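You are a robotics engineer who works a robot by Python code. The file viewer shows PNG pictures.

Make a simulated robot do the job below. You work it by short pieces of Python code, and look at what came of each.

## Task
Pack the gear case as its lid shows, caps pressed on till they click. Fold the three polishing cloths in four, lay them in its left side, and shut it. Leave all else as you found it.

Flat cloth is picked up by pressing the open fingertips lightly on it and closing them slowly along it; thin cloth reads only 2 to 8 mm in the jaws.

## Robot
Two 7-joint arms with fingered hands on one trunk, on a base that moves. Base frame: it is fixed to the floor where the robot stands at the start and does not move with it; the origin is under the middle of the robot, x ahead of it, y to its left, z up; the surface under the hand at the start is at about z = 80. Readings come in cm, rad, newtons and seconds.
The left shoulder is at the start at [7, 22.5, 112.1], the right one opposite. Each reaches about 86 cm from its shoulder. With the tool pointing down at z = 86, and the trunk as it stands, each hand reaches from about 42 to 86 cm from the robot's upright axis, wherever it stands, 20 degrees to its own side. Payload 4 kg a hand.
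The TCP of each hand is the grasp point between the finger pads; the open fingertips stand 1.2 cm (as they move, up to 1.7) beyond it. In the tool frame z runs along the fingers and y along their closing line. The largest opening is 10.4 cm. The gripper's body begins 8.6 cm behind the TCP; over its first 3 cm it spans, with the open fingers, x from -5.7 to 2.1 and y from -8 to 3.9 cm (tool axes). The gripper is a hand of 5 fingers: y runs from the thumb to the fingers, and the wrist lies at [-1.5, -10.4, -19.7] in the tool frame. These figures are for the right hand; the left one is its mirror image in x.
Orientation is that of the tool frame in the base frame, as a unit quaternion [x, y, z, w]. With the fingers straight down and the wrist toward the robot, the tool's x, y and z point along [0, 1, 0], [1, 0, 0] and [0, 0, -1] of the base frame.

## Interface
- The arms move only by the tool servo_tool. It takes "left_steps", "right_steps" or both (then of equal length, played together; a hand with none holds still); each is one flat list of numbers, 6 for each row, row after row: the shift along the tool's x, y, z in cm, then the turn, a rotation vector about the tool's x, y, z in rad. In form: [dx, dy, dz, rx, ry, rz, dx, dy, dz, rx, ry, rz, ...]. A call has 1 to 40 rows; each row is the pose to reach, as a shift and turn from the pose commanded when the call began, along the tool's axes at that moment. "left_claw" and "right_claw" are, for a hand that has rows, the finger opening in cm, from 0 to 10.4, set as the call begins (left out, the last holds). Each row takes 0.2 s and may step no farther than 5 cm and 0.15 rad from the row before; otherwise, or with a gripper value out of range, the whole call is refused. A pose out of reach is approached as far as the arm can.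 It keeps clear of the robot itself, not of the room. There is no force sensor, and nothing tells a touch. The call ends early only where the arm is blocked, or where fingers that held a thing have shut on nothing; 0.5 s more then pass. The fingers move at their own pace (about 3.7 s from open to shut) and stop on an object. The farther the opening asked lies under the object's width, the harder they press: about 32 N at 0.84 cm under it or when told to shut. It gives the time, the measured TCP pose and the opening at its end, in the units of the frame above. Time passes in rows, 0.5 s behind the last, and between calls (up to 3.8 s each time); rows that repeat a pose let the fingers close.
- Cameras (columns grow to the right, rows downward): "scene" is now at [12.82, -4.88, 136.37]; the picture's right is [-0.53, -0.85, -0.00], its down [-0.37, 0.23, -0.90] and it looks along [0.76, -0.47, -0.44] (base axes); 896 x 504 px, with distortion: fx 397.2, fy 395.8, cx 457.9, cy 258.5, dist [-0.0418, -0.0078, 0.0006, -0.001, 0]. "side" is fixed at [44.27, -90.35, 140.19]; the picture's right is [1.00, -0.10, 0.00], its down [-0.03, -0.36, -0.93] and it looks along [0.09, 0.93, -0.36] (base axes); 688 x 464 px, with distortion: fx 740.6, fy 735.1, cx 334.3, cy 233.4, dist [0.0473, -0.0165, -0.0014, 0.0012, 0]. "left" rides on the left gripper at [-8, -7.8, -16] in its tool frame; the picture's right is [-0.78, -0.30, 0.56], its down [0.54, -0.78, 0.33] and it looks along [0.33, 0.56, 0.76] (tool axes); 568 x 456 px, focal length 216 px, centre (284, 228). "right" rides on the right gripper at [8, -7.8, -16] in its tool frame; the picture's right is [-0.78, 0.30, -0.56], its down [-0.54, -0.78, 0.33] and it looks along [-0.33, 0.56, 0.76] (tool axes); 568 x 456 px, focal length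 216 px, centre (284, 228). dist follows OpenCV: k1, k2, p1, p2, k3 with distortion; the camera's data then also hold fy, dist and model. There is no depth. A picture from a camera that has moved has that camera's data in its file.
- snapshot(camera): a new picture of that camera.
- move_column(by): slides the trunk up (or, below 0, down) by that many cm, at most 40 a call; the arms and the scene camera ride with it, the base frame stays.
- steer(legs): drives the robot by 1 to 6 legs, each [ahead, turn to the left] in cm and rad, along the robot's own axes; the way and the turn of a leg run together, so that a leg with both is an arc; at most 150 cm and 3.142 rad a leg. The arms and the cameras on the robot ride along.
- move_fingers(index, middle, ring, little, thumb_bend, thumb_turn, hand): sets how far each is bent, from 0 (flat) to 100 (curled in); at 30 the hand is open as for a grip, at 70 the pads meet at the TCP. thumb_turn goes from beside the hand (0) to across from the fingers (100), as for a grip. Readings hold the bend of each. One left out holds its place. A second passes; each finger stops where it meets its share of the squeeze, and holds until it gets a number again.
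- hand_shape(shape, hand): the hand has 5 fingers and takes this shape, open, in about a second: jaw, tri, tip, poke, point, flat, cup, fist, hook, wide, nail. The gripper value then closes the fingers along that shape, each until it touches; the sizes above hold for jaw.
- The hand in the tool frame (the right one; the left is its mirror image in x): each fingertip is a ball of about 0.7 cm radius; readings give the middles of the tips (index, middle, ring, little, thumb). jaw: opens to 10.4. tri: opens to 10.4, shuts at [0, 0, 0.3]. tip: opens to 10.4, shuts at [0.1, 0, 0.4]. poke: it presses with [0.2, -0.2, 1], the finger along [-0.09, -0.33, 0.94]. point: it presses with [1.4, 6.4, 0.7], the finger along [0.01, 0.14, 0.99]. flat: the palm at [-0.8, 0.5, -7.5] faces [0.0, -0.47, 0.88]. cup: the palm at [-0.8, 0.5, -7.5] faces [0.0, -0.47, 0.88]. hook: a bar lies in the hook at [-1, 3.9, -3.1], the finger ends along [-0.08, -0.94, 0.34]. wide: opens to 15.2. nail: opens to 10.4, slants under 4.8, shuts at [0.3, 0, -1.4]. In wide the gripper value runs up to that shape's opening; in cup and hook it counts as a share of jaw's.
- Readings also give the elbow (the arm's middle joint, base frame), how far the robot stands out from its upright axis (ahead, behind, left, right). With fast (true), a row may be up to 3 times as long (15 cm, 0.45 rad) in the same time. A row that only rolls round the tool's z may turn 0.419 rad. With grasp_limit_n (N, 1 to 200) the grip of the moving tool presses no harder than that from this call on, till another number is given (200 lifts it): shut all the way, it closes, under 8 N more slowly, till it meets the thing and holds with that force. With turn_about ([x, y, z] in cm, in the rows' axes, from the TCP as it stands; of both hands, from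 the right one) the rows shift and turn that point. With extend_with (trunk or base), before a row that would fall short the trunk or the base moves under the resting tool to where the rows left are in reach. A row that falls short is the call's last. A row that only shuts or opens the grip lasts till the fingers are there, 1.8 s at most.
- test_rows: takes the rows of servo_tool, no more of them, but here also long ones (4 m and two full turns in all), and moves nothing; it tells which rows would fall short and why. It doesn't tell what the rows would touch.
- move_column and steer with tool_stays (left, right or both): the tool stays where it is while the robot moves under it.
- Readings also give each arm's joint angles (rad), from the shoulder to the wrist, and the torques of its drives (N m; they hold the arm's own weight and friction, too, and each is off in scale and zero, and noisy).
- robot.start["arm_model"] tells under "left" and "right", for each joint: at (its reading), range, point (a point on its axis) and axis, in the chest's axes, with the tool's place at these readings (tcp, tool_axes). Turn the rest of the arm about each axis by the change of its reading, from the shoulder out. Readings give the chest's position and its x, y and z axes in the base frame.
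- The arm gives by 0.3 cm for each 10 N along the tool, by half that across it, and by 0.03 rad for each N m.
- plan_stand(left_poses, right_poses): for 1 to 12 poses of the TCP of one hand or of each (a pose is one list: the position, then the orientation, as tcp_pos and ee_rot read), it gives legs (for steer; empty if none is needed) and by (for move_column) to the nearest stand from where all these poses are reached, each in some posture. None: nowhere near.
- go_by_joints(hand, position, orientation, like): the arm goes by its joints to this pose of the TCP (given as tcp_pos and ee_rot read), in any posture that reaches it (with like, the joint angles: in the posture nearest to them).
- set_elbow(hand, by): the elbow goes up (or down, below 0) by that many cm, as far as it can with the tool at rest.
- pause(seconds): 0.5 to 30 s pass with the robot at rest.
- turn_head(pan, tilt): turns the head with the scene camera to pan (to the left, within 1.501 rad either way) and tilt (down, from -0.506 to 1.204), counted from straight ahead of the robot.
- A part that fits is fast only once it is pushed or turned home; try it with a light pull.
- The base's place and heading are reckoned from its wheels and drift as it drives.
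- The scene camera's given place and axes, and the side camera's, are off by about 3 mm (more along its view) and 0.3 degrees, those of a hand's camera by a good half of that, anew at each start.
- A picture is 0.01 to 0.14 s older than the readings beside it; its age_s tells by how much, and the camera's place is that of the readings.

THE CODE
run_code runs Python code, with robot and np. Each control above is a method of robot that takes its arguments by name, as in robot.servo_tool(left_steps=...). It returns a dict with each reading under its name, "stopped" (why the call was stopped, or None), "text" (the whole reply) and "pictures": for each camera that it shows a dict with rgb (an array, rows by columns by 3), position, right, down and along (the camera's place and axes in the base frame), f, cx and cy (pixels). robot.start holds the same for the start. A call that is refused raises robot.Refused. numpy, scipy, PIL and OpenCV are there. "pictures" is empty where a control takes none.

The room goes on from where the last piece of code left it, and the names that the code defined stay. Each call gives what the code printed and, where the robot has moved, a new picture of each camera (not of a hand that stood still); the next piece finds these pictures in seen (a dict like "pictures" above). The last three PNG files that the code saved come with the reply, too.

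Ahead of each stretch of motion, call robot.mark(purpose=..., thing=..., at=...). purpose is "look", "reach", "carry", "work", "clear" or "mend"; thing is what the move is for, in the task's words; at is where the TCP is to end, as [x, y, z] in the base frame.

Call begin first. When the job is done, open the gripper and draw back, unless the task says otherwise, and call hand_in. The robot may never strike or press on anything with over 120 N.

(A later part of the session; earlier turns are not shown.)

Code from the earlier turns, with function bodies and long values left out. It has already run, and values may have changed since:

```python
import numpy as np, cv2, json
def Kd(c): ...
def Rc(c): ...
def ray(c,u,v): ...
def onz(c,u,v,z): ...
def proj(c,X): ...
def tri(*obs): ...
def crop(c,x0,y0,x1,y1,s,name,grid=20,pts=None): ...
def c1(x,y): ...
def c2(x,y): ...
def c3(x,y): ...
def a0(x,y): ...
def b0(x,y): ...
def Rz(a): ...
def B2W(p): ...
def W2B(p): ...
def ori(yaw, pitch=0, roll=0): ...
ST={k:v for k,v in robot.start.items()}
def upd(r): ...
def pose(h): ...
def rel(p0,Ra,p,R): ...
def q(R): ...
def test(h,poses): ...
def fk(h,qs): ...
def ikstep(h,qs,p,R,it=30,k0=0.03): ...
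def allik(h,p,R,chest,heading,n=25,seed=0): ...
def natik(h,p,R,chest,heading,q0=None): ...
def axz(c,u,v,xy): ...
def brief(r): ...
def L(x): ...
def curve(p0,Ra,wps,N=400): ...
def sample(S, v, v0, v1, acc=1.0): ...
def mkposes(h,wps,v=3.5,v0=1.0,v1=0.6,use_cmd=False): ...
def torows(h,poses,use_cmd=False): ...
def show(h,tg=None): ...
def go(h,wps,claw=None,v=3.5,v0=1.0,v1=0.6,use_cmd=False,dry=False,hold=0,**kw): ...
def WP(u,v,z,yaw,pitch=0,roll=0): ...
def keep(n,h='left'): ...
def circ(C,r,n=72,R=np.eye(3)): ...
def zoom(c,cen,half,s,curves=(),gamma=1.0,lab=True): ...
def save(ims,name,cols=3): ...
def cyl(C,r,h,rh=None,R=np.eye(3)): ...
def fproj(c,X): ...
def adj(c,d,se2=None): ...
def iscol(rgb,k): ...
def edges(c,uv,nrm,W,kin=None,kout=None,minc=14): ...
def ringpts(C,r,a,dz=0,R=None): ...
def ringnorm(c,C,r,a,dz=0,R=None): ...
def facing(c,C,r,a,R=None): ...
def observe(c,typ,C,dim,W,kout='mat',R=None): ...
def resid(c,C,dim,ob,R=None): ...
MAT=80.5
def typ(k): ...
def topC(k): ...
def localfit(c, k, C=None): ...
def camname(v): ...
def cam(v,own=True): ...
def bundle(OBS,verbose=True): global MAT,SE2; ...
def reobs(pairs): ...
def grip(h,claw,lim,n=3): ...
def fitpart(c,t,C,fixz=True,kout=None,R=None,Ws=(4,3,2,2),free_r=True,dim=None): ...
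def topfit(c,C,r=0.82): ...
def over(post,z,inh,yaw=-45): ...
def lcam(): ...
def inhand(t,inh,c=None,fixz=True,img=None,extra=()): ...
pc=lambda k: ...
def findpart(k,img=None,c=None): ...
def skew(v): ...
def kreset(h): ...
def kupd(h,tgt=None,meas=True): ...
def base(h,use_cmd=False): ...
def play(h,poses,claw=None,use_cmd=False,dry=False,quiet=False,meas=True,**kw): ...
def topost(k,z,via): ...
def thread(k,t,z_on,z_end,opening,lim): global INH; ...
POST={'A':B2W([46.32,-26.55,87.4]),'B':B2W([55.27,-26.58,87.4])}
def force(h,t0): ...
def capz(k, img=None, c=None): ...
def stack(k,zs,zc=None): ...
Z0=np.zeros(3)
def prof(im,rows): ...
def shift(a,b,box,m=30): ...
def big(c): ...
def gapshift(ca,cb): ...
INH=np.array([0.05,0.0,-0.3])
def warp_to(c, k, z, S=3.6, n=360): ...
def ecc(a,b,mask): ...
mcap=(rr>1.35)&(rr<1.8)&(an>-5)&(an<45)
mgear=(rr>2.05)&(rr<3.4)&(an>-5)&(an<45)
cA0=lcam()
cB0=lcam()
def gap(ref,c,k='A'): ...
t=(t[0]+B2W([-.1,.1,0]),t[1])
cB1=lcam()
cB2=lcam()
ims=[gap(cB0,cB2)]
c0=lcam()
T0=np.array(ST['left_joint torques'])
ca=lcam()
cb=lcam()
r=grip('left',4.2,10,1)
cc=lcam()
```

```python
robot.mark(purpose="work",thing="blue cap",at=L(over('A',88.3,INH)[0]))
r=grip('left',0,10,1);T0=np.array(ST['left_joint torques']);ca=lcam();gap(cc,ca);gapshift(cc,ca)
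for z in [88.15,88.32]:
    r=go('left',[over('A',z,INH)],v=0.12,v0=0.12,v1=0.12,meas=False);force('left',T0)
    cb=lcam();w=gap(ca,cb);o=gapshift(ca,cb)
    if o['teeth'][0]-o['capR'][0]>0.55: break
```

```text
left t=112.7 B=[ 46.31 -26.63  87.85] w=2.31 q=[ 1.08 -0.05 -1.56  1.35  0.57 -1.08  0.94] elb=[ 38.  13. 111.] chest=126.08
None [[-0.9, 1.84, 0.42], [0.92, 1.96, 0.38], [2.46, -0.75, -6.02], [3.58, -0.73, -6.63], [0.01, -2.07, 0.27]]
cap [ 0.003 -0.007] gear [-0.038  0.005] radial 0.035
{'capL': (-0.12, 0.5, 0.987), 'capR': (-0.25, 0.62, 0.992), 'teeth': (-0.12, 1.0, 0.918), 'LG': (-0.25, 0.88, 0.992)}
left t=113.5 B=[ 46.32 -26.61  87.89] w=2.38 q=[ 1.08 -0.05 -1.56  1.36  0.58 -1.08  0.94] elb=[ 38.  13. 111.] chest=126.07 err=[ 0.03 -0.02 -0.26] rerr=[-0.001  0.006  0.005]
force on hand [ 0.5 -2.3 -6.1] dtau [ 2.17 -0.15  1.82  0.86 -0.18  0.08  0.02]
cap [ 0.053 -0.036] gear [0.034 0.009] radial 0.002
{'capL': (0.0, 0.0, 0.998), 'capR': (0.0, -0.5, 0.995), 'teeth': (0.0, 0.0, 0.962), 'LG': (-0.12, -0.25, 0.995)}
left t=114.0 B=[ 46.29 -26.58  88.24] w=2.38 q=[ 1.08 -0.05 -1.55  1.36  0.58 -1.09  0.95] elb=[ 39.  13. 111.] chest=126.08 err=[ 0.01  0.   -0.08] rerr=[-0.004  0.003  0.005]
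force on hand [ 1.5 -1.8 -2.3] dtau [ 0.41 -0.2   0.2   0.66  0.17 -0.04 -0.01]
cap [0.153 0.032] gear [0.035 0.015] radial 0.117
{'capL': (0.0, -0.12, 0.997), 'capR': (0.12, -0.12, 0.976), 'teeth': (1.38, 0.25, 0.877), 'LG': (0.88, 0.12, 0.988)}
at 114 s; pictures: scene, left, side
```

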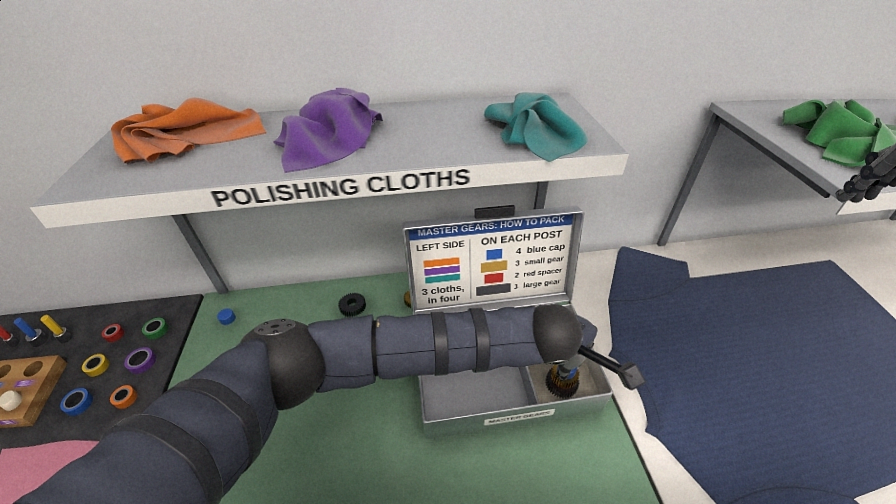

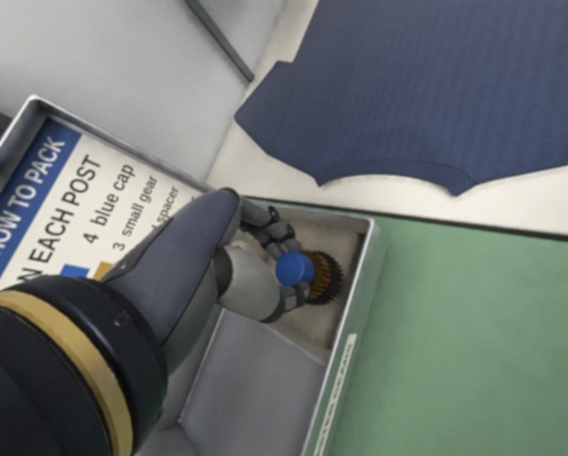

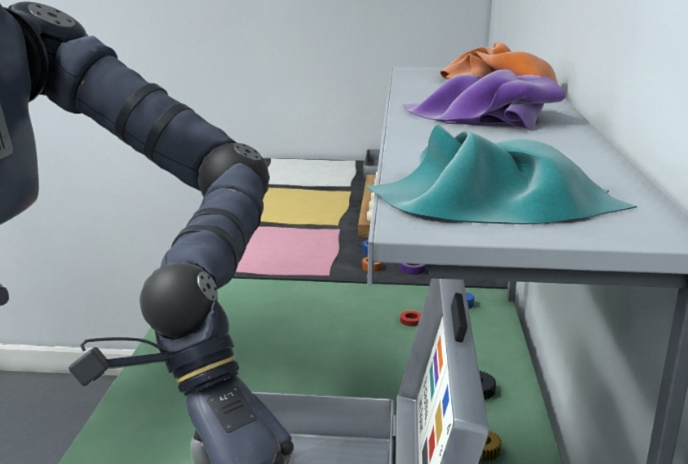

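```python
robot.mark(purpose="mend",thing="blue cap",at=L(over('A',87.9,INH)[0]))
r=go('left',[over('A',92.3,INH)],v=1.5,v0=0.6,v1=0.6,claw=0,grasp_limit_n=25)
o=inhand('cap',np.array([0.05,0,-0.28]));T0=np.array(ST['left_joint torques'])
ps=mkposes('left',[over('A',89.0,INH),over('A',88.0,INH)],v=1.0,v0=1.0,v1=0.35)+[over('A',z,INH) for z in (87.65,87.3,86.95,86.6,86.3)]
r=play('left',ps,meas=False);force('left',T0)
r=go('left',[over('A',87.8,INH)],v=0.5,v0=0.5,v1=0.2,meas=False);force('left',T0)
cb=lcam();w=gap(ca,cb);gapshift(ca,cb);inhand('cap',o,c=cb)
```

```text
left t=115.3 B=[ 46.29 -26.57  92.24] w=2.04 q=[ 1.14 -0.04 -1.52  1.43  0.64 -1.15  0.94] elb=[ 40.  13. 113.] chest=126.21 err=[ 0.    0.01 -0.06] rerr=[-0.005  0.004 -0.005]
cap in tool [ 0.05 -0.05 -0.28] B [ 46.3  -26.5   92.52] [-0.87 -0.3 ] [('top', 21), ('bot', 12)] 0.11
left t=117.5 B=[ 46.33 -26.71  87.62] w=2.07 q=[ 1.08 -0.06 -1.57  1.34  0.57 -1.04  0.95] elb=[ 38.  13. 111.] chest=126.23 err=[ 0.05 -0.12  1.32] rerr=[-0.013 -0.005 -0.003]
force on hand [ 0.7  4.1 24.8] dtau [-10.7    2.52  -7.99  -3.35   1.51  -0.95  -0.16]
left t=118.7 B=[ 46.34 -26.67  87.79] w=2.07 q=[ 1.08 -0.05 -1.57  1.35  0.58 -1.06  0.95] elb=[ 39.  13. 111.] chest=126.19 err=[ 0.05 -0.08 -0.01] rerr=[-0.005  0.002 -0.003]
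force on hand [ 2.3 -3.3  0.8] dtau [-1.44  0.89 -1.19  0.27  0.41 -0.38 -0.06]
cap [ 0.03  -0.033] gear [ 0.029 -0.002] radial -0.009
{'capL': (-0.5, 0.12, 0.996), 'capR': (-0.25, 0.0, 0.992), 'teeth': (-0.25, 0.12, 0.962), 'LG': (0.0, 0.25, 0.993)}
cap in tool [ 0.06 -0.05 -0.28] B [ 46.35 -26.59  88.07] [-0.48 -0.3 ] [('top', 21), ('bot', 12)] 0.15
at 119 s; pictures: scene, left, side
```

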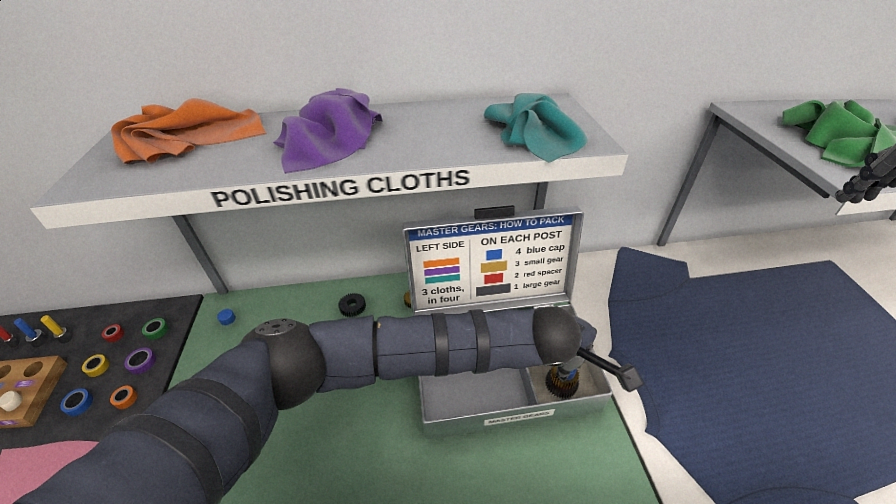

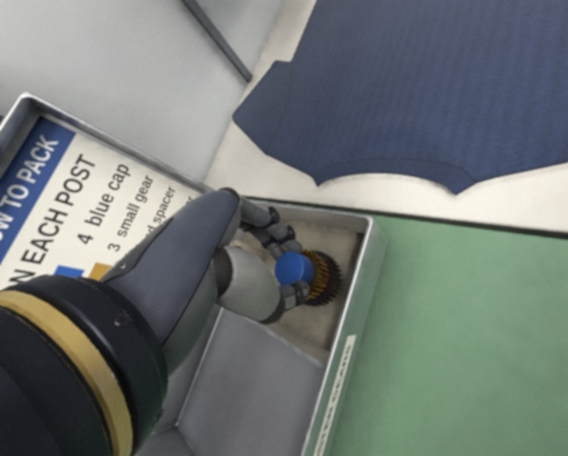

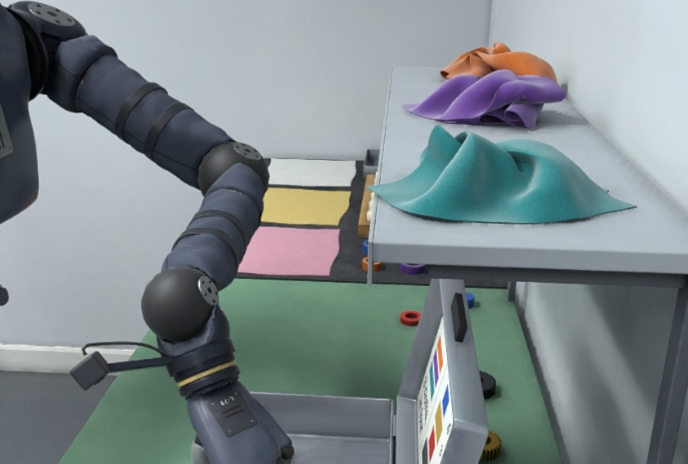

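```python
robot.mark(purpose="work",thing="blue cap",at=L(over('A',88.0,INH)[0]))
ca=cb;T0=np.array(ST['left_joint torques'])
r=go('left',[over('A',88.0,INH)],v=0.1,v0=0.1,v1=0.1,meas=False);force('left',T0)
cb=lcam();w=gap(ca,cb);o=gapshift(ca,cb)
```

```text
left t=119.3 B=[ 46.33 -26.65  87.82] w=2.07 q=[ 1.08 -0.05 -1.57  1.35  0.58 -1.06  0.95] elb=[ 39.  13. 111.] chest=126.19 err=[ 0.05 -0.06 -0.18] rerr=[-0.005  0.004 -0.003]
force on hand [ 1.1 -3.3 -5.1] dtau [ 1.8   0.12  0.74  0.72  0.   -0.17 -0.07]
cap [0.008 0.027] gear [0.004 0.004] radial 0.012
{'capL': (0.25, 0.0, 0.996), 'capR': (0.12, 0.0, 0.993), 'teeth': (0.25, 0.0, 0.975), 'LG': (-0.12, -0.12, 0.996)}
at 119 s; pictures: scene, side
```

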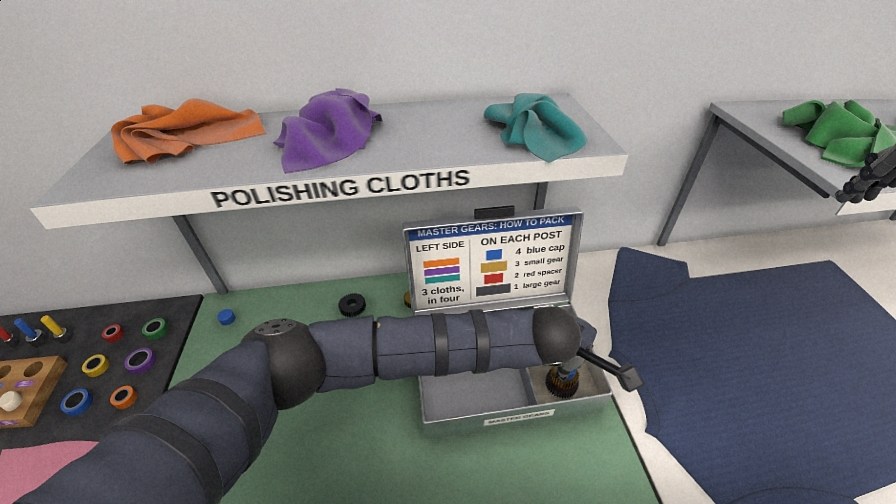

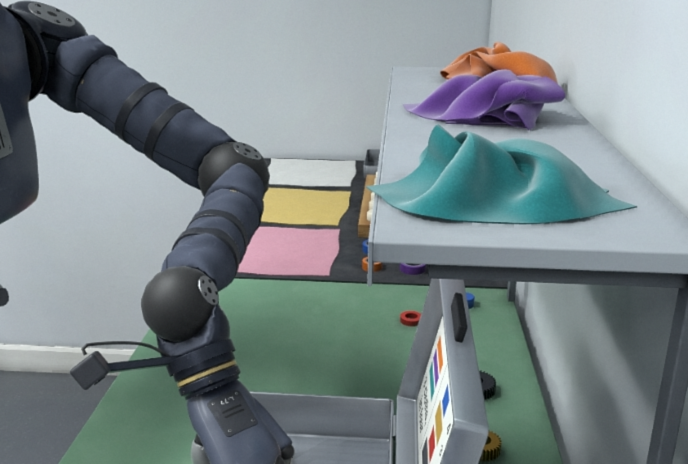

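```python
robot.mark(purpose="clear",thing="blue cap",at=L(over('A',91,INH)[0]))
r=go('left',[over('A',87.75,INH)],v=0.3,v0=0.3,v1=0.3,meas=False)
r=grip('left',4.6,10,1);kupd('left');cAdone=lcam();w=gap(ca,cAdone)
g=W2B(topC('LG2'))
robot.mark(purpose="reach",thing="large gear",at=L(B2W([g[0],g[1],81.45])))
r=go('left',[over('A',90.3,INH),WP(46.5,-22,92,-44),WP(49,2,91.5,-30),WP(58,15,89,-20),WP(68,13.5,86.5,-20),WP(g[0],g[1],84,-20)],v=4.2,claw=7.2)
ims=[];C=findpart('LG2',ims);save(ims,'a.png')
```

```text
left t=119.7 B=[ 46.33 -26.65  87.8 ] w=2.07 q=[ 1.08 -0.05 -1.57  1.35  0.58 -1.06  0.95] elb=[ 39.  13. 111.] chest=126.2 err=[ 0.05 -0.06  0.05] rerr=[-0.005  0.002 -0.003]
left t=121.2 B=[ 46.26 -26.57  87.74] w=4.73 q=[ 1.08 -0.05 -1.57  1.35  0.58 -1.06  0.95] elb=[ 39.  13. 111.] chest=126.2
None [[-0.89, 2.97, 0.42], [0.9, 3.06, 0.47], [2.46, -0.66, -5.63], [3.69, -0.9, -6.17], [0.02, -3.22, 0.26]]
cap [-0.01  -0.045] gear [-0.015  0.008] radial -0.013
left t=125.4 B=[72.69 11.93 83.95] w=7.04 q=[ 1.13  0.57 -1.48  1.03  1.04 -0.64  0.47] elb=[ 39.  33. 114.] chest=126.24 err=[-0.04  0.03 -0.05] rerr=[-0.004  0.002 -0.003]
LG2 seen [72.57 12.01 81.64] map [72.73 11.9  81.64] [-0.64  0.06] [('top', 22), ('bot', 16), ('hole', 23)] 0.34
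at 125 s; pictures: scene, left, side, a.png
```

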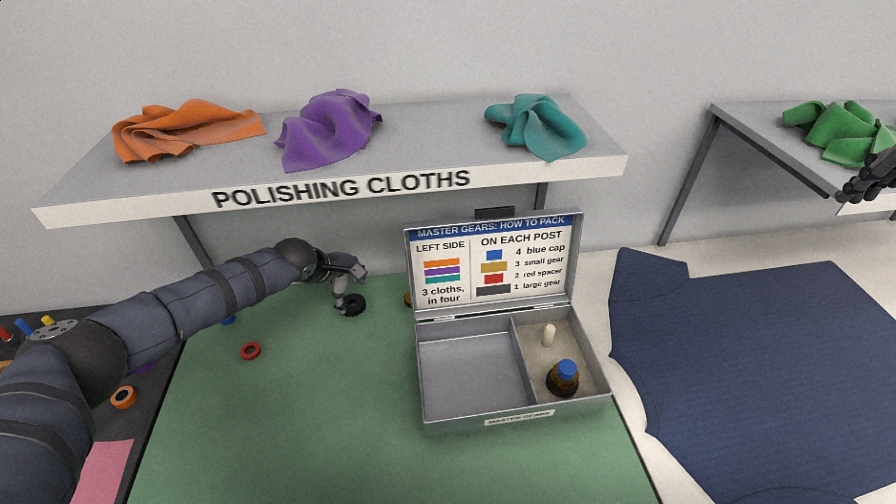

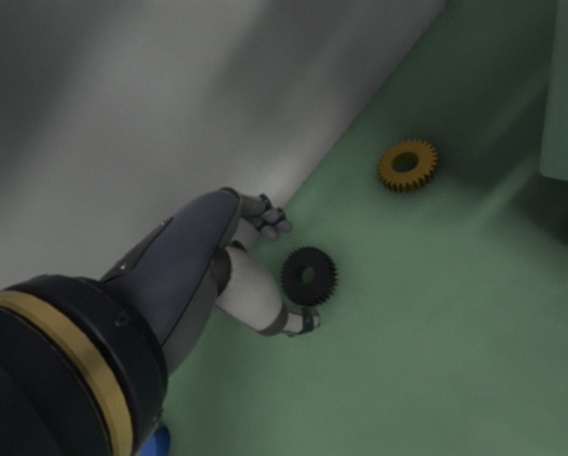

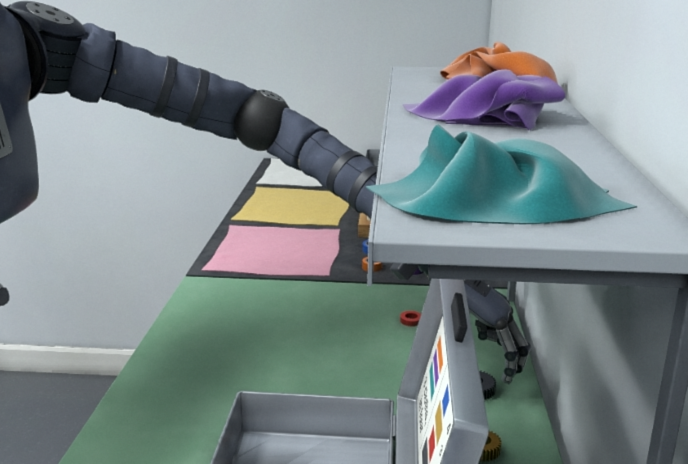

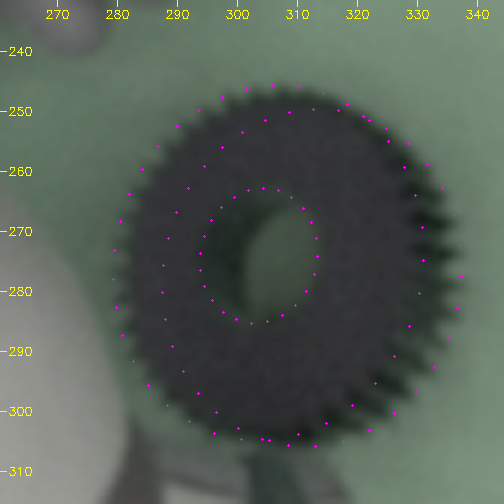

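```python
keep(10)
C2=findpart('SG2',None,cam('l10'))
g=W2B(C)
r=go('left',[WP(g[0],g[1],81.45,-20)],v=1.0,v0=0.8,v1=0.4)
r=grip('left',0,14,1);kupd('left')
p,R=pose('left');ims=[];INH=inhand('LG',R.T@(np.r_[p[:2],MAT+1.55]-p),img=ims)
assert 4.3<ST['left_gripper_width']<5.8 and np.linalg.norm(INH[:2])<0.4
robot.mark(purpose="carry",thing="large gear",at=L(over('B',84.0,INH)[0]))
r=go('left',[WP(72.3,12.1,84,-20),WP(66,13.5,87,-20),WP(56,12.5,90,-24),WP(51,-3,92,-36),WP(53.3,-16,92.3,-44),WP(55,-22,91.5,-45)],v=4.2,v1=0.5)
c=lcam();INH=inhand('LG',INH,c=c,img=ims,extra=pc('B'))
X,rr_,n=topfit(c,POST['B']);print('post B',W2B(X).round(2),rr_,n);ims.append(zoom(c,proj(c,X)[0],25,10,[circ(X,rr_,24),circ(X-[0,0,5.0],1.0,24)]));save(ims,'a.png')
print('A from l5 at the same height',W2B(topfit(cam('l5'),POST['A'])[0]).round(2),W2B(POST['A']))
```

```text
SG2 seen [72.22 -1.65 81.62] map [72.33 -1.81 81.62] [-0.3  -0.29] [('top', 10), ('bot', 9), ('hole', 40)] 0.08
left t=126.6 B=[72.54 12.04 81.46] w=7.04 q=[ 1.09  0.54 -1.48  0.97  1.03 -0.6   0.45] elb=[ 39.  32. 113.] chest=126.24 err=[-0.03  0.03  0.01] rerr=[ 0.001 -0.002 -0.003]
left t=128.3 B=[72.55 12.04 81.5 ] w=4.83 q=[ 1.09  0.54 -1.48  0.97  1.02 -0.6   0.46] elb=[ 39.  32. 113.] chest=126.24
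None [[-0.86, 3.16, 0.44], [0.82, 3.06, 0.41], [2.52, -0.73, -6.15], [3.53, -0.81, -6.66], [-0.08, -3.41, 0.32]]
LG in tool [-0.05 -0.02 -0.13] B [72.51 12.01 81.63] [-0.37 -0.27] [('top', 15), ('bot', 10), ('hole', 29)] 0.35
left t=132.4 B=[ 55.04 -22.02  91.5 ] w=4.79 q=[ 1.2   0.07 -1.51  1.28  0.78 -0.99  0.74] elb=[ 41.  16. 114.] chest=126.1 err=[ 0.04 -0.02  0.  ] rerr=[ 0.004 -0.003 -0.001]
LG in tool [ 0.02 -0.09 -0.13] B [ 54.99 -21.94  91.63] [-0.8   0.36] [('top', 14), ('bot', 6), ('hole', 30)] 0.19
post B [ 55.25 -26.57  87.4 ] 0.9185119454396289 38
A from l5 at the same height [ 46.3  -26.59  87.4 ] [ 46.32 -26.55  87.4 ]
at 132 s; pictures: scene, left, side, a.png
```

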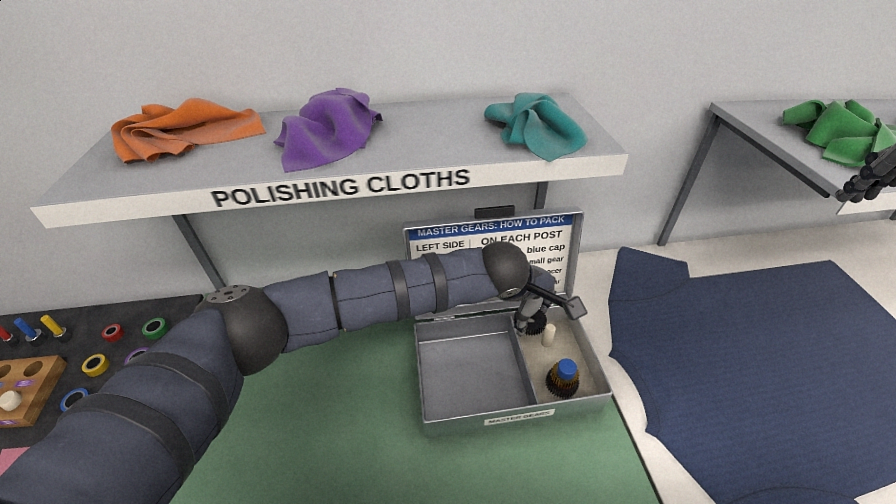

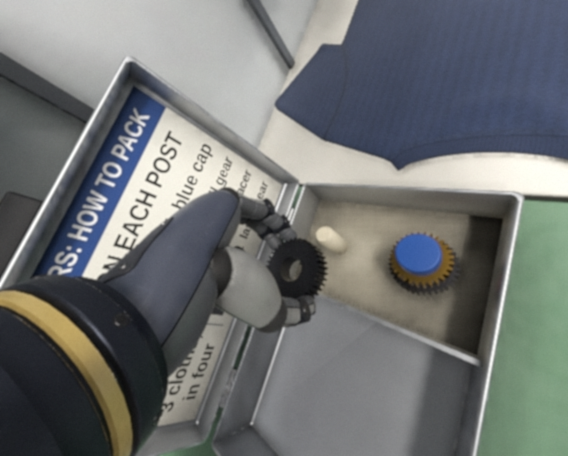

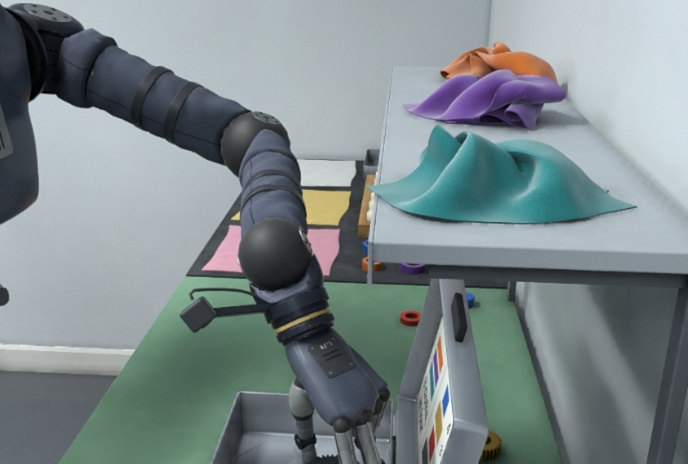

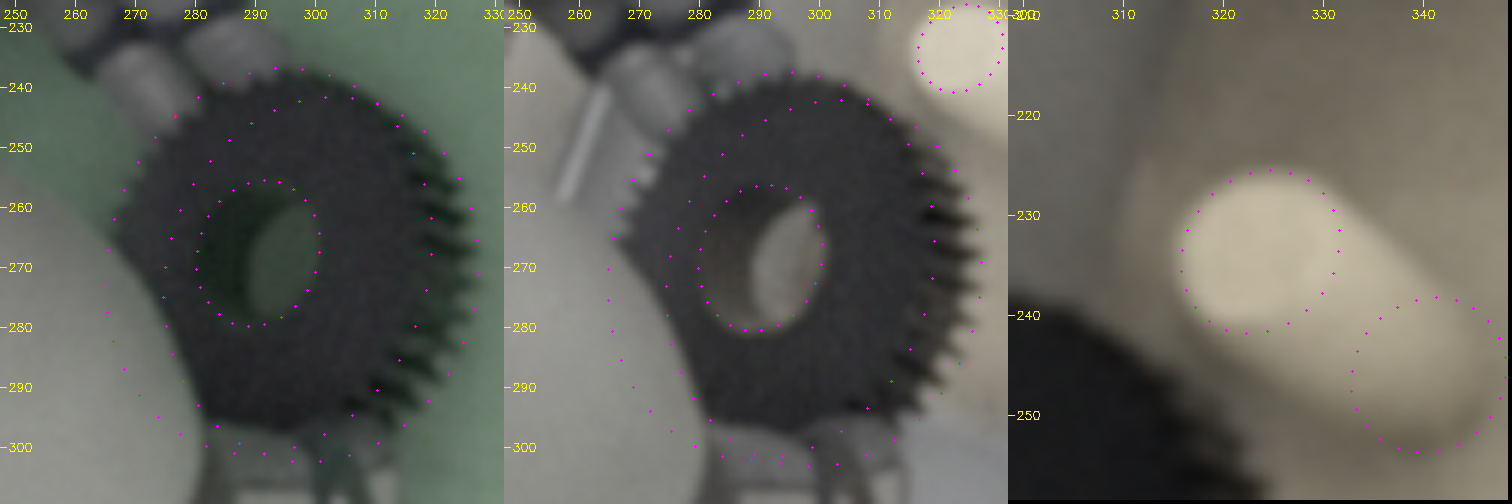

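```python
POST['B']=B2W([55.27,-26.56,87.4])
t=over('B',89.5,INH)
r=go('left',[(t[0]+B2W([0,1,0.9]),t[1]),t],v=1.6,v0=0.8,v1=0.3)
thread('B','LG',87.8,84.05,6.4,14)
```

```text
left t=133.8 B=[ 55.35 -26.62  89.46] w=4.79 q=[ 1.18 -0.1  -1.53  1.04  0.79 -0.91  0.69] elb=[ 39.  11. 114.] chest=126.15 err=[ 0.03  0.01 -0.04] rerr=[ 0.004 -0.003 -0.001]
left t=135.1 B=[ 55.38 -26.62  87.8 ] w=4.79 q=[ 1.15 -0.11 -1.54  1.    0.78 -0.88  0.69] elb=[ 39.  11. 113.] chest=126.15 err=[0.05 0.02 0.  ] rerr=[ 0.004 -0.003  0.001]
LG in tool [ 0.02 -0.07 -0.13] B [ 55.35 -26.56  87.93] [-0.39  0.08] [('top', 13), ('bot', 8), ('hole', 19)] 0.28
left t=136.3 B=[ 55.38 -26.63  84.05] w=4.79 q=[ 1.09 -0.15 -1.55  0.9   0.75 -0.8   0.66] elb=[ 38.  10. 111.] chest=126.15 err=[0.06 0.01 0.  ] rerr=[ 0.005 -0.002 -0.001]
LG in tool [ 0.02 -0.06 -0.13] B [ 55.35 -26.58  84.18] [-0.52 -0.06] [('top', 8), ('bot', 9), ('hole', 27)] 0.17
left t=137.8 B=[ 55.29 -26.63  84.13] w=6.49 q=[ 1.09 -0.15 -1.55  0.91  0.74 -0.8   0.66] elb=[ 38.  10. 111.] chest=126.15
None [[-0.96, 3.96, 0.38], [0.91, 3.91, 0.47], [2.45, -0.6, -5.82], [3.69, -0.77, -6.22], [-0.08, -4.04, 0.3]]
at 138 s; pictures: scene, left, side, a.png
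```

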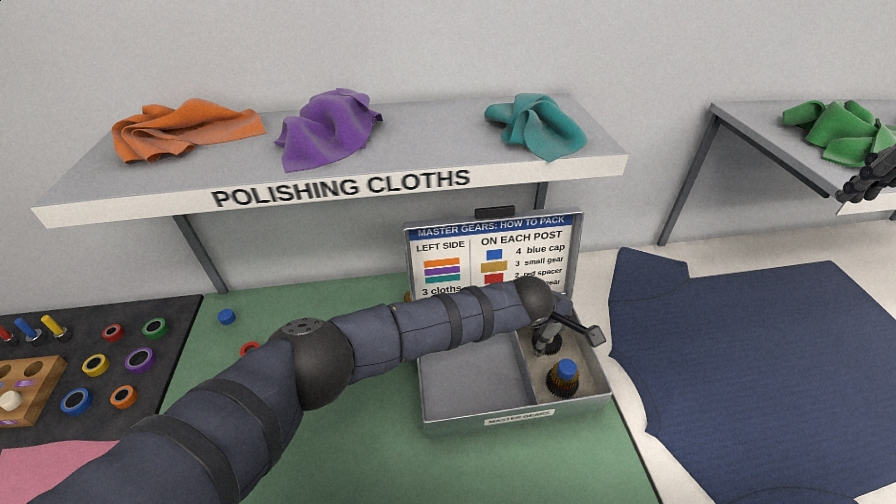

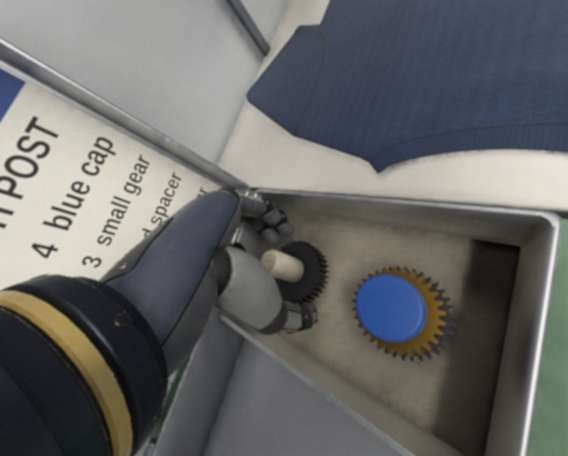

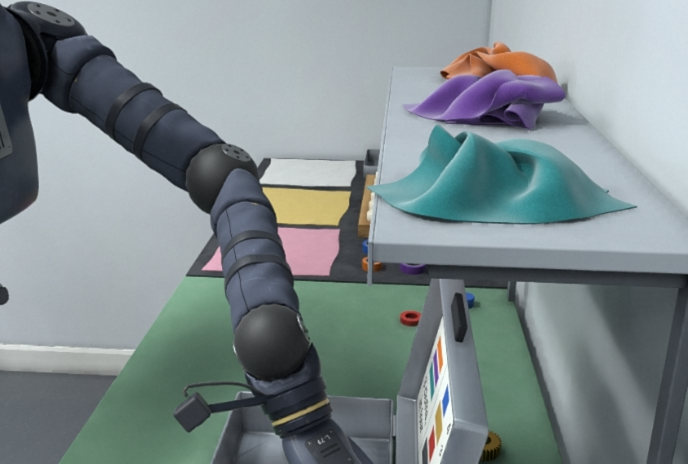

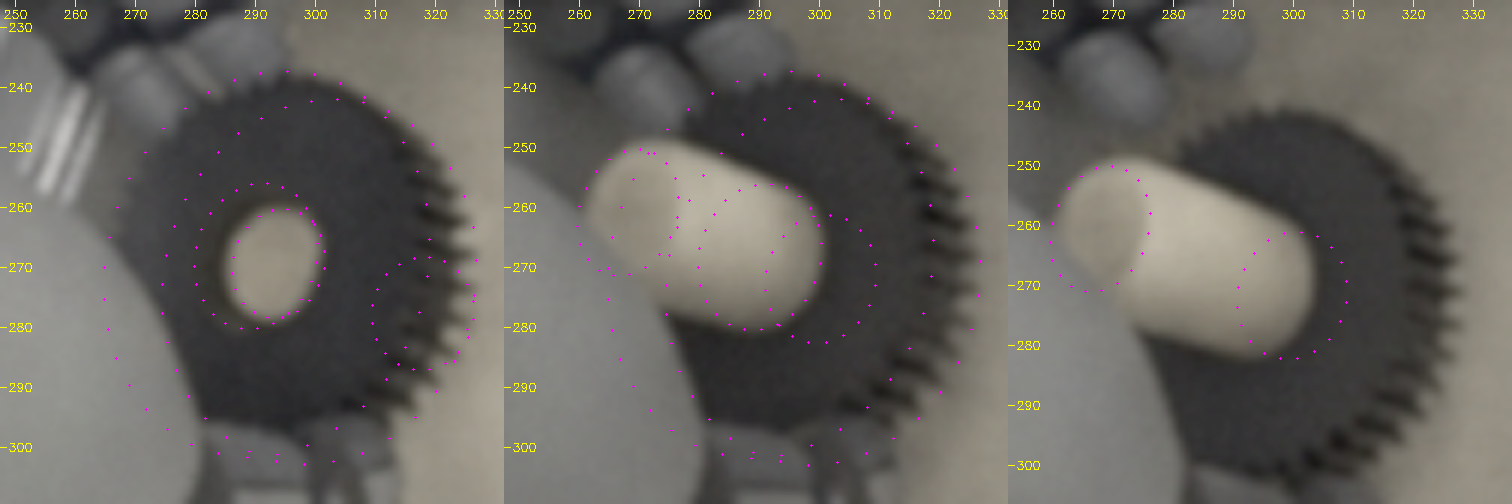

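```python
def leaveB(): return [over('B',90,INH),WP(54.3,-22,92,-44),WP(51,-3,92,-34)]
g=W2B(topC('red2'))
robot.mark(purpose="reach",thing="red spacer",at=L(B2W([g[0],g[1],81.15])))
r=go('left',leaveB()+[WP(55,20,89.5,-18),WP(62,30.5,86,-11),WP(g[0],g[1],83.8,-10)],v=4.2)
ims=[];C=findpart('red2',ims);save(ims,'a.png')
```

```text
left t=142.5 B=[63.64 31.95 83.71] w=6.49 q=[ 1.04  1.12 -1.54  1.44  0.98 -0.52  0.64] elb=[ 29.  47. 118.] chest=126.11 err=[-0.13  0.   -0.09] rerr=[-0.003  0.003 -0.003]
red2 seen [63.65 32.02 81.1 ] map [63.76 31.95 81.1 ] [-0.36 -0.33] [('top', 0), ('bot', 2), ('hole', 40)] 0.08
at 143 s; pictures: scene, left, side, a.png
```

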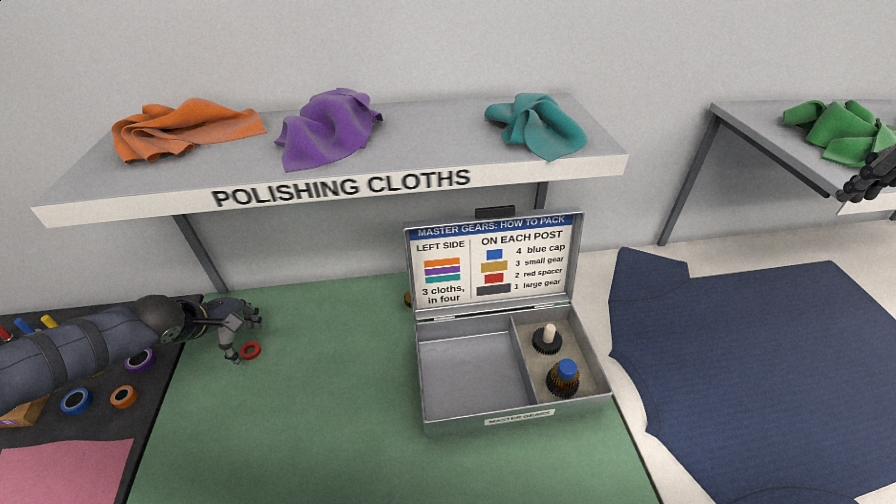

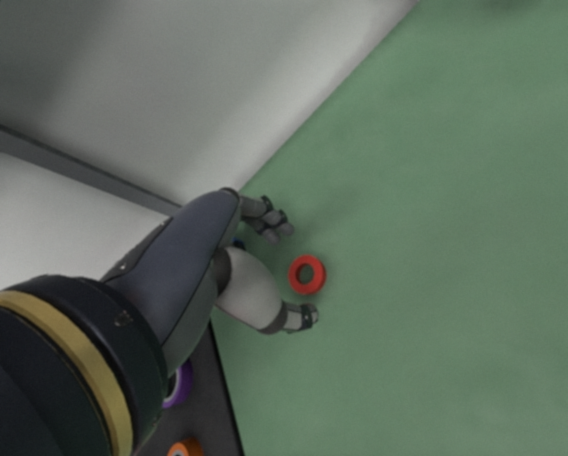

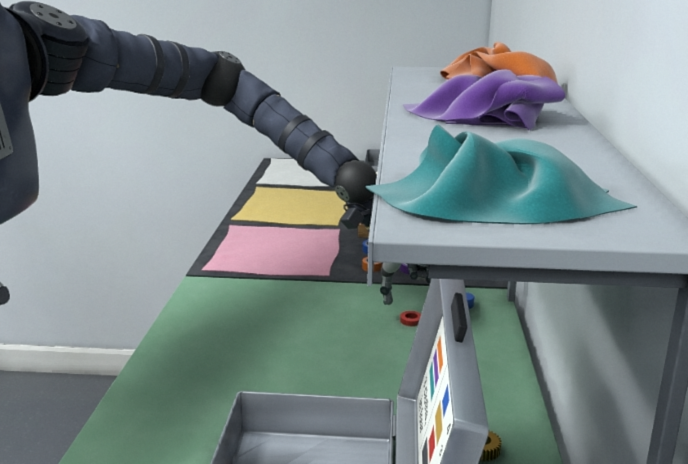

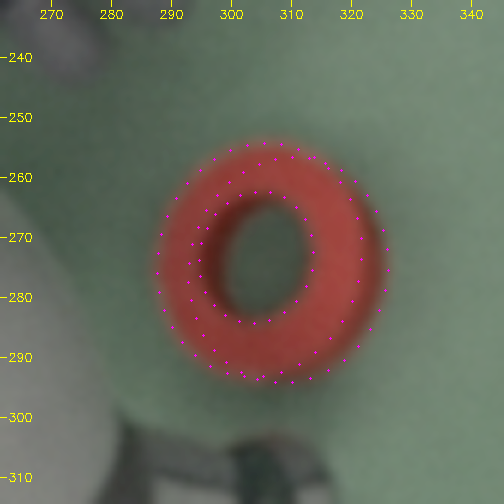

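```python
g=W2B(C)
r=go('left',[WP(g[0],g[1],81.15,-10)],claw=5.2,v=1.0,v0=0.8,v1=0.4)
r=grip('left',0,10,1);kupd('left')
p,R=pose('left');INH=inhand('red',R.T@(np.r_[p[:2],MAT+1.0]-p))
assert 2.6<ST['left_gripper_width']<3.9 and np.linalg.norm(INH[:2])<0.4
robot.mark(purpose="carry",thing="red spacer",at=L(over('B',85.0,INH)[0]))
r=go('left',topost('B',89.3,[WP(63.4,31.7,83.5,-10),WP(56,22,88.5,-18),WP(51,-2,92,-34),WP(53.3,-16,92.3,-43)]),v=4.2,v1=0.4)
o=inhand('red',INH);assert np.linalg.norm(o-INH)<0.2
INH=o
thread('B','red',87.8,85.1,5.0,10)
```

```text
left t=143.6 B=[63.59 32.05 81.2 ] w=5.07 q=[ 0.99  1.08 -1.54  1.38  0.94 -0.47  0.66] elb=[ 29.  47. 117.] chest=126.11 err=[-0.07  0.03  0.05] rerr=[-0.003  0.003 -0.003]
left t=145.3 B=[63.58 32.04 81.21] w=2.92 q=[ 0.99  1.08 -1.54  1.38  0.95 -0.47  0.66] elb=[ 29.  47. 117.] chest=126.11
None [[-0.87, 2.13, 0.37], [0.74, 2.21, 0.43], [2.48, -0.71, -6.12], [3.66, -0.77, -6.57], [-0.03, -2.42, 0.3]]
red in tool [0.01 0.   0.13] B [63.58 32.05 81.08] [-0.21 -0.31] [('top', 20), ('bot', 12), ('hole', 40)] 0.12
left t=149.9 B=[ 55.25 -26.59  89.31] w=2.92 q=[ 1.18 -0.1  -1.52  1.04  0.79 -0.91  0.69] elb=[ 39.  11. 114.] chest=126.15 err=[-0.01 -0.02  0.01] rerr=[0.002 0.001 0.001]
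red in tool [ 0.03 -0.02  0.13] B [ 55.26 -26.55  89.18] [-0.44  0.05] [('top', 21), ('bot', 12), ('hole', 40)] 0.29
left t=151.2 B=[ 55.32 -26.62  87.9 ] w=2.89 q=[ 1.15 -0.11 -1.53  1.01  0.78 -0.88  0.68] elb=[ 39.  11. 113.] chest=126.16 err=[ 0.06 -0.02  0.1 ] rerr=[ 0.001 -0.002  0.001]
red in tool [0.07 0.02 0.13] B [ 55.38 -26.58  87.77] [-0.23 -0.23] [('top', 19), ('bot', 12), ('hole', 38)] 0.36
left t=152.3 B=[ 55.39 -26.63  85.14] w=2.89 q=[ 1.11 -0.14 -1.54  0.93  0.76 -0.83  0.66] elb=[ 38.  10. 112.] chest=126.15 err=[ 0.13 -0.03  0.04] rerr=[ 0.003 -0.001  0.001]
red in tool [ 0.04 -0.09  0.13] B [ 55.36 -26.53  85.01] [-0.21  0.01] [('top', 10), ('bot', 12), ('hole', 25)] 0.19
left t=153.8 B=[ 55.28 -26.57  85.08] w=4.96 q=[ 1.1  -0.13 -1.54  0.94  0.75 -0.83  0.66] elb=[ 38.  10. 112.] chest=126.15
None [[-0.87, 3.21, 0.39], [0.78, 3.23, 0.38], [2.47, -0.78, -5.61], [3.7, -0.85, -6.19], [0.01, -3.3, 0.32]]
at 154 s; pictures: scene, left, side, a.png
```

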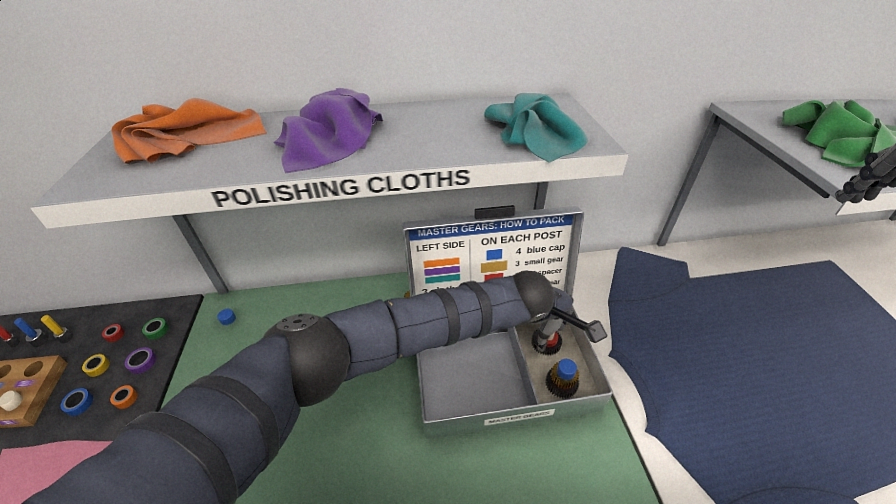

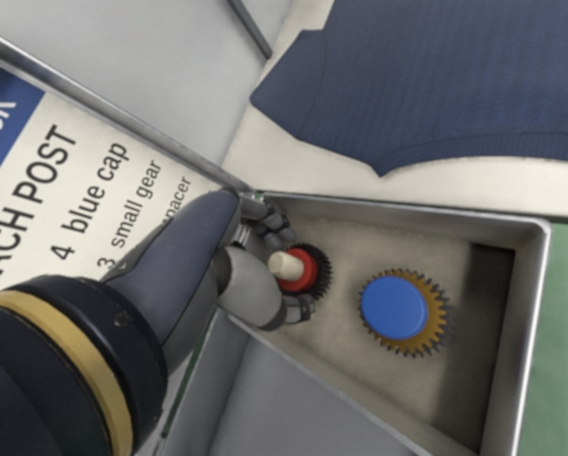

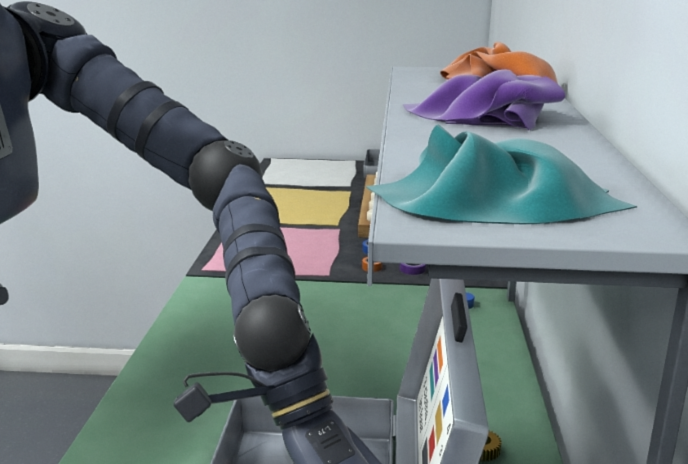

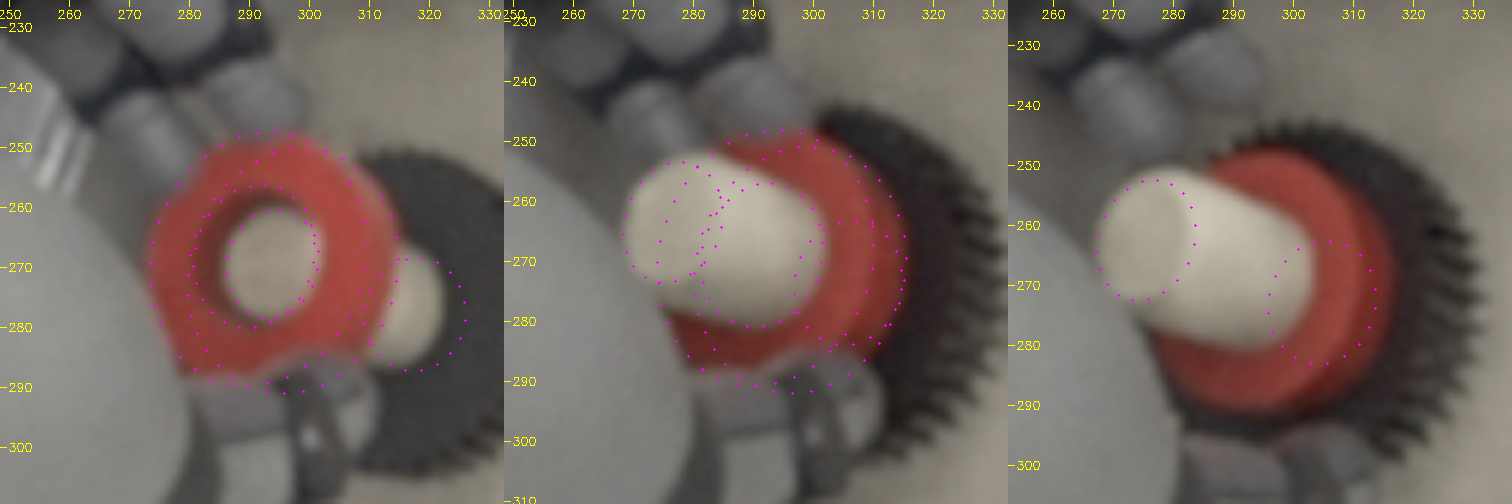

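```python
POST['B']=B2W([55.32,-26.57,87.4])
hd=ST['robot x, y, heading'][2]
for zc in [126,120,116,113]:
    print(zc,[(y,)+natik('left',B2W([72.25,-1.7,81.45]),ori(y),np.array([0,0,zc]),hd,q0=ST['left_joint angles'])[:2] for y in (-60,-66,-72,-78)])
SD=cam('side2');S1=cam('s1');S2=cam('s2')
def lidpt(px,v):
    o,w=ray(SD,*px);o=W2B(o);w=W2B(w);return (o+w*(v-o[1])/w[1]).round(2)
for n,px,v in [('rim TL',c3(905,57),-1.35),('outer TL',c3(1001,62),-1.35),('rim BL',c3(805,408),-1.35),('rim TR',c3(972,481),-32.45),('outer TR',c3(1074,500),-32.45),('tab',c3(985,100),-13.3),('tab',c3(990,245),-20.3)]:
    print(n,lidpt(px,v))
print('lid TL',W2B(tri((S1,*c1(211,105)),(S2,405,226),(SD,*c3(935,150)))[0]),tri((S1,*c1(211,105)),(S2,405,226)))
print('bracket',W2B(onz(S1,343,206,80.1)),'wall',W2B(onz(S1,480,221,80.1)),'matFL',W2B(onz(S1,132,486,80.1)),'matBL',W2B(onz(S1,326,205,80.1)))
```

```text
126 [(-60, -0.5, 4), (-66, -1.9, 4), (-72, -3.1, 4), (-78, -4.0, 4)]
120 [(-60, 0.56, 4), (-66, 0.42, 4), (-72, 0.13, 4), (-78, -1.9, 4)]
116 [(-60, 0.66, 2), (-66, 0.59, 4), (-72, 0.44, 4), (-78, 0.08, 4)]
113 [(-60, 0.69, 2), (-66, 0.65, 2), (-72, 0.54, 4), (-78, 0.36, 4)]
rim TL [ 64.94  -1.35 103.51]
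outer TL [ 68.64  -1.35 103.46]
rim BL [61.57 -1.35 87.1 ]
rim TR [ 65.44 -32.45 105.9 ]
outer TR [ 68.03 -32.45 105.49]
tab [ 66.97 -13.3  107.54]
tab [ 66.74 -20.3  105.98]
lid TL [ 67.81605753  -2.22980748 103.08      ] (array([ 66.36, -14.25, 104.87]), [0.05, 0.05])
bracket [81.87794251 42.450132   80.1       ] wall [82.07483177 10.47048243 80.1       ] matFL [20.0228626  45.65966785 80.1       ] matBL [81.54145927 46.53369265 80.1       ]
at 154 s; pictures: none, as the robot has not moved
```

```python
g=np.array([72.25,-1.7])
robot.mark(purpose="reach",thing="small gear",at=L(B2W([g[0],g[1],81.45])))
r=go('left',[over('B',90,INH),WP(54.3,-22,92,-44),WP(51,-5,92,-42),WP(54.5,8,90,-45),WP(60,11.5,88.5,-50)],v=4.2,v1=1.0,claw=5.9)
r=upd(robot.move_column(by=-11,tool_stays='left'));print(r['stopped']);show('left');kreset('left');kreset('right')
path=[WP(69.5,8,86,-66),WP(72.2,0.5,84.6,-70),WP(g[0],g[1],83.9,-70)]
go('left',path,dry=True)
r=go('left',path,v=2.6)
ims=[];C=findpart('SG2',ims);save(ims,'a.png')
```

```text
left t=157.3 B=[60.04 11.52 88.43] w=5.88 q=[ 1.2   0.9  -1.61  1.6   1.3  -0.61  0.04] elb=[ 35.  42. 118.] chest=126.15 err=[ 0.04  0.02 -0.07] rerr=[-0.004  0.003  0.005]
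None
left t=159.5 B=[59.96 11.54 88.5 ] w=5.88 q=[ 1.4   0.98 -1.55  1.74  1.41 -0.82  0.07] elb=[ 34.  44. 112.] chest=115.17
9 rows every row is in reach
left t=162.1 B=[72.2  -1.77 83.87] w=5.88 q=[ 1.34  0.26 -1.42  0.65  1.84 -0.97 -0.86] elb=[ 43.  23. 108.] chest=115.08 err=[-0.05 -0.07 -0.03] rerr=[-0.001 -0.002 -0.005]
SG2 seen [72.15 -1.68 81.62] map [72.33 -1.81 81.62] [-0.22 -0.22] [('top', 10), ('bot', 8), ('hole', 40)] 0.15
at 162 s; pictures: scene, right, left, side, a.png
```

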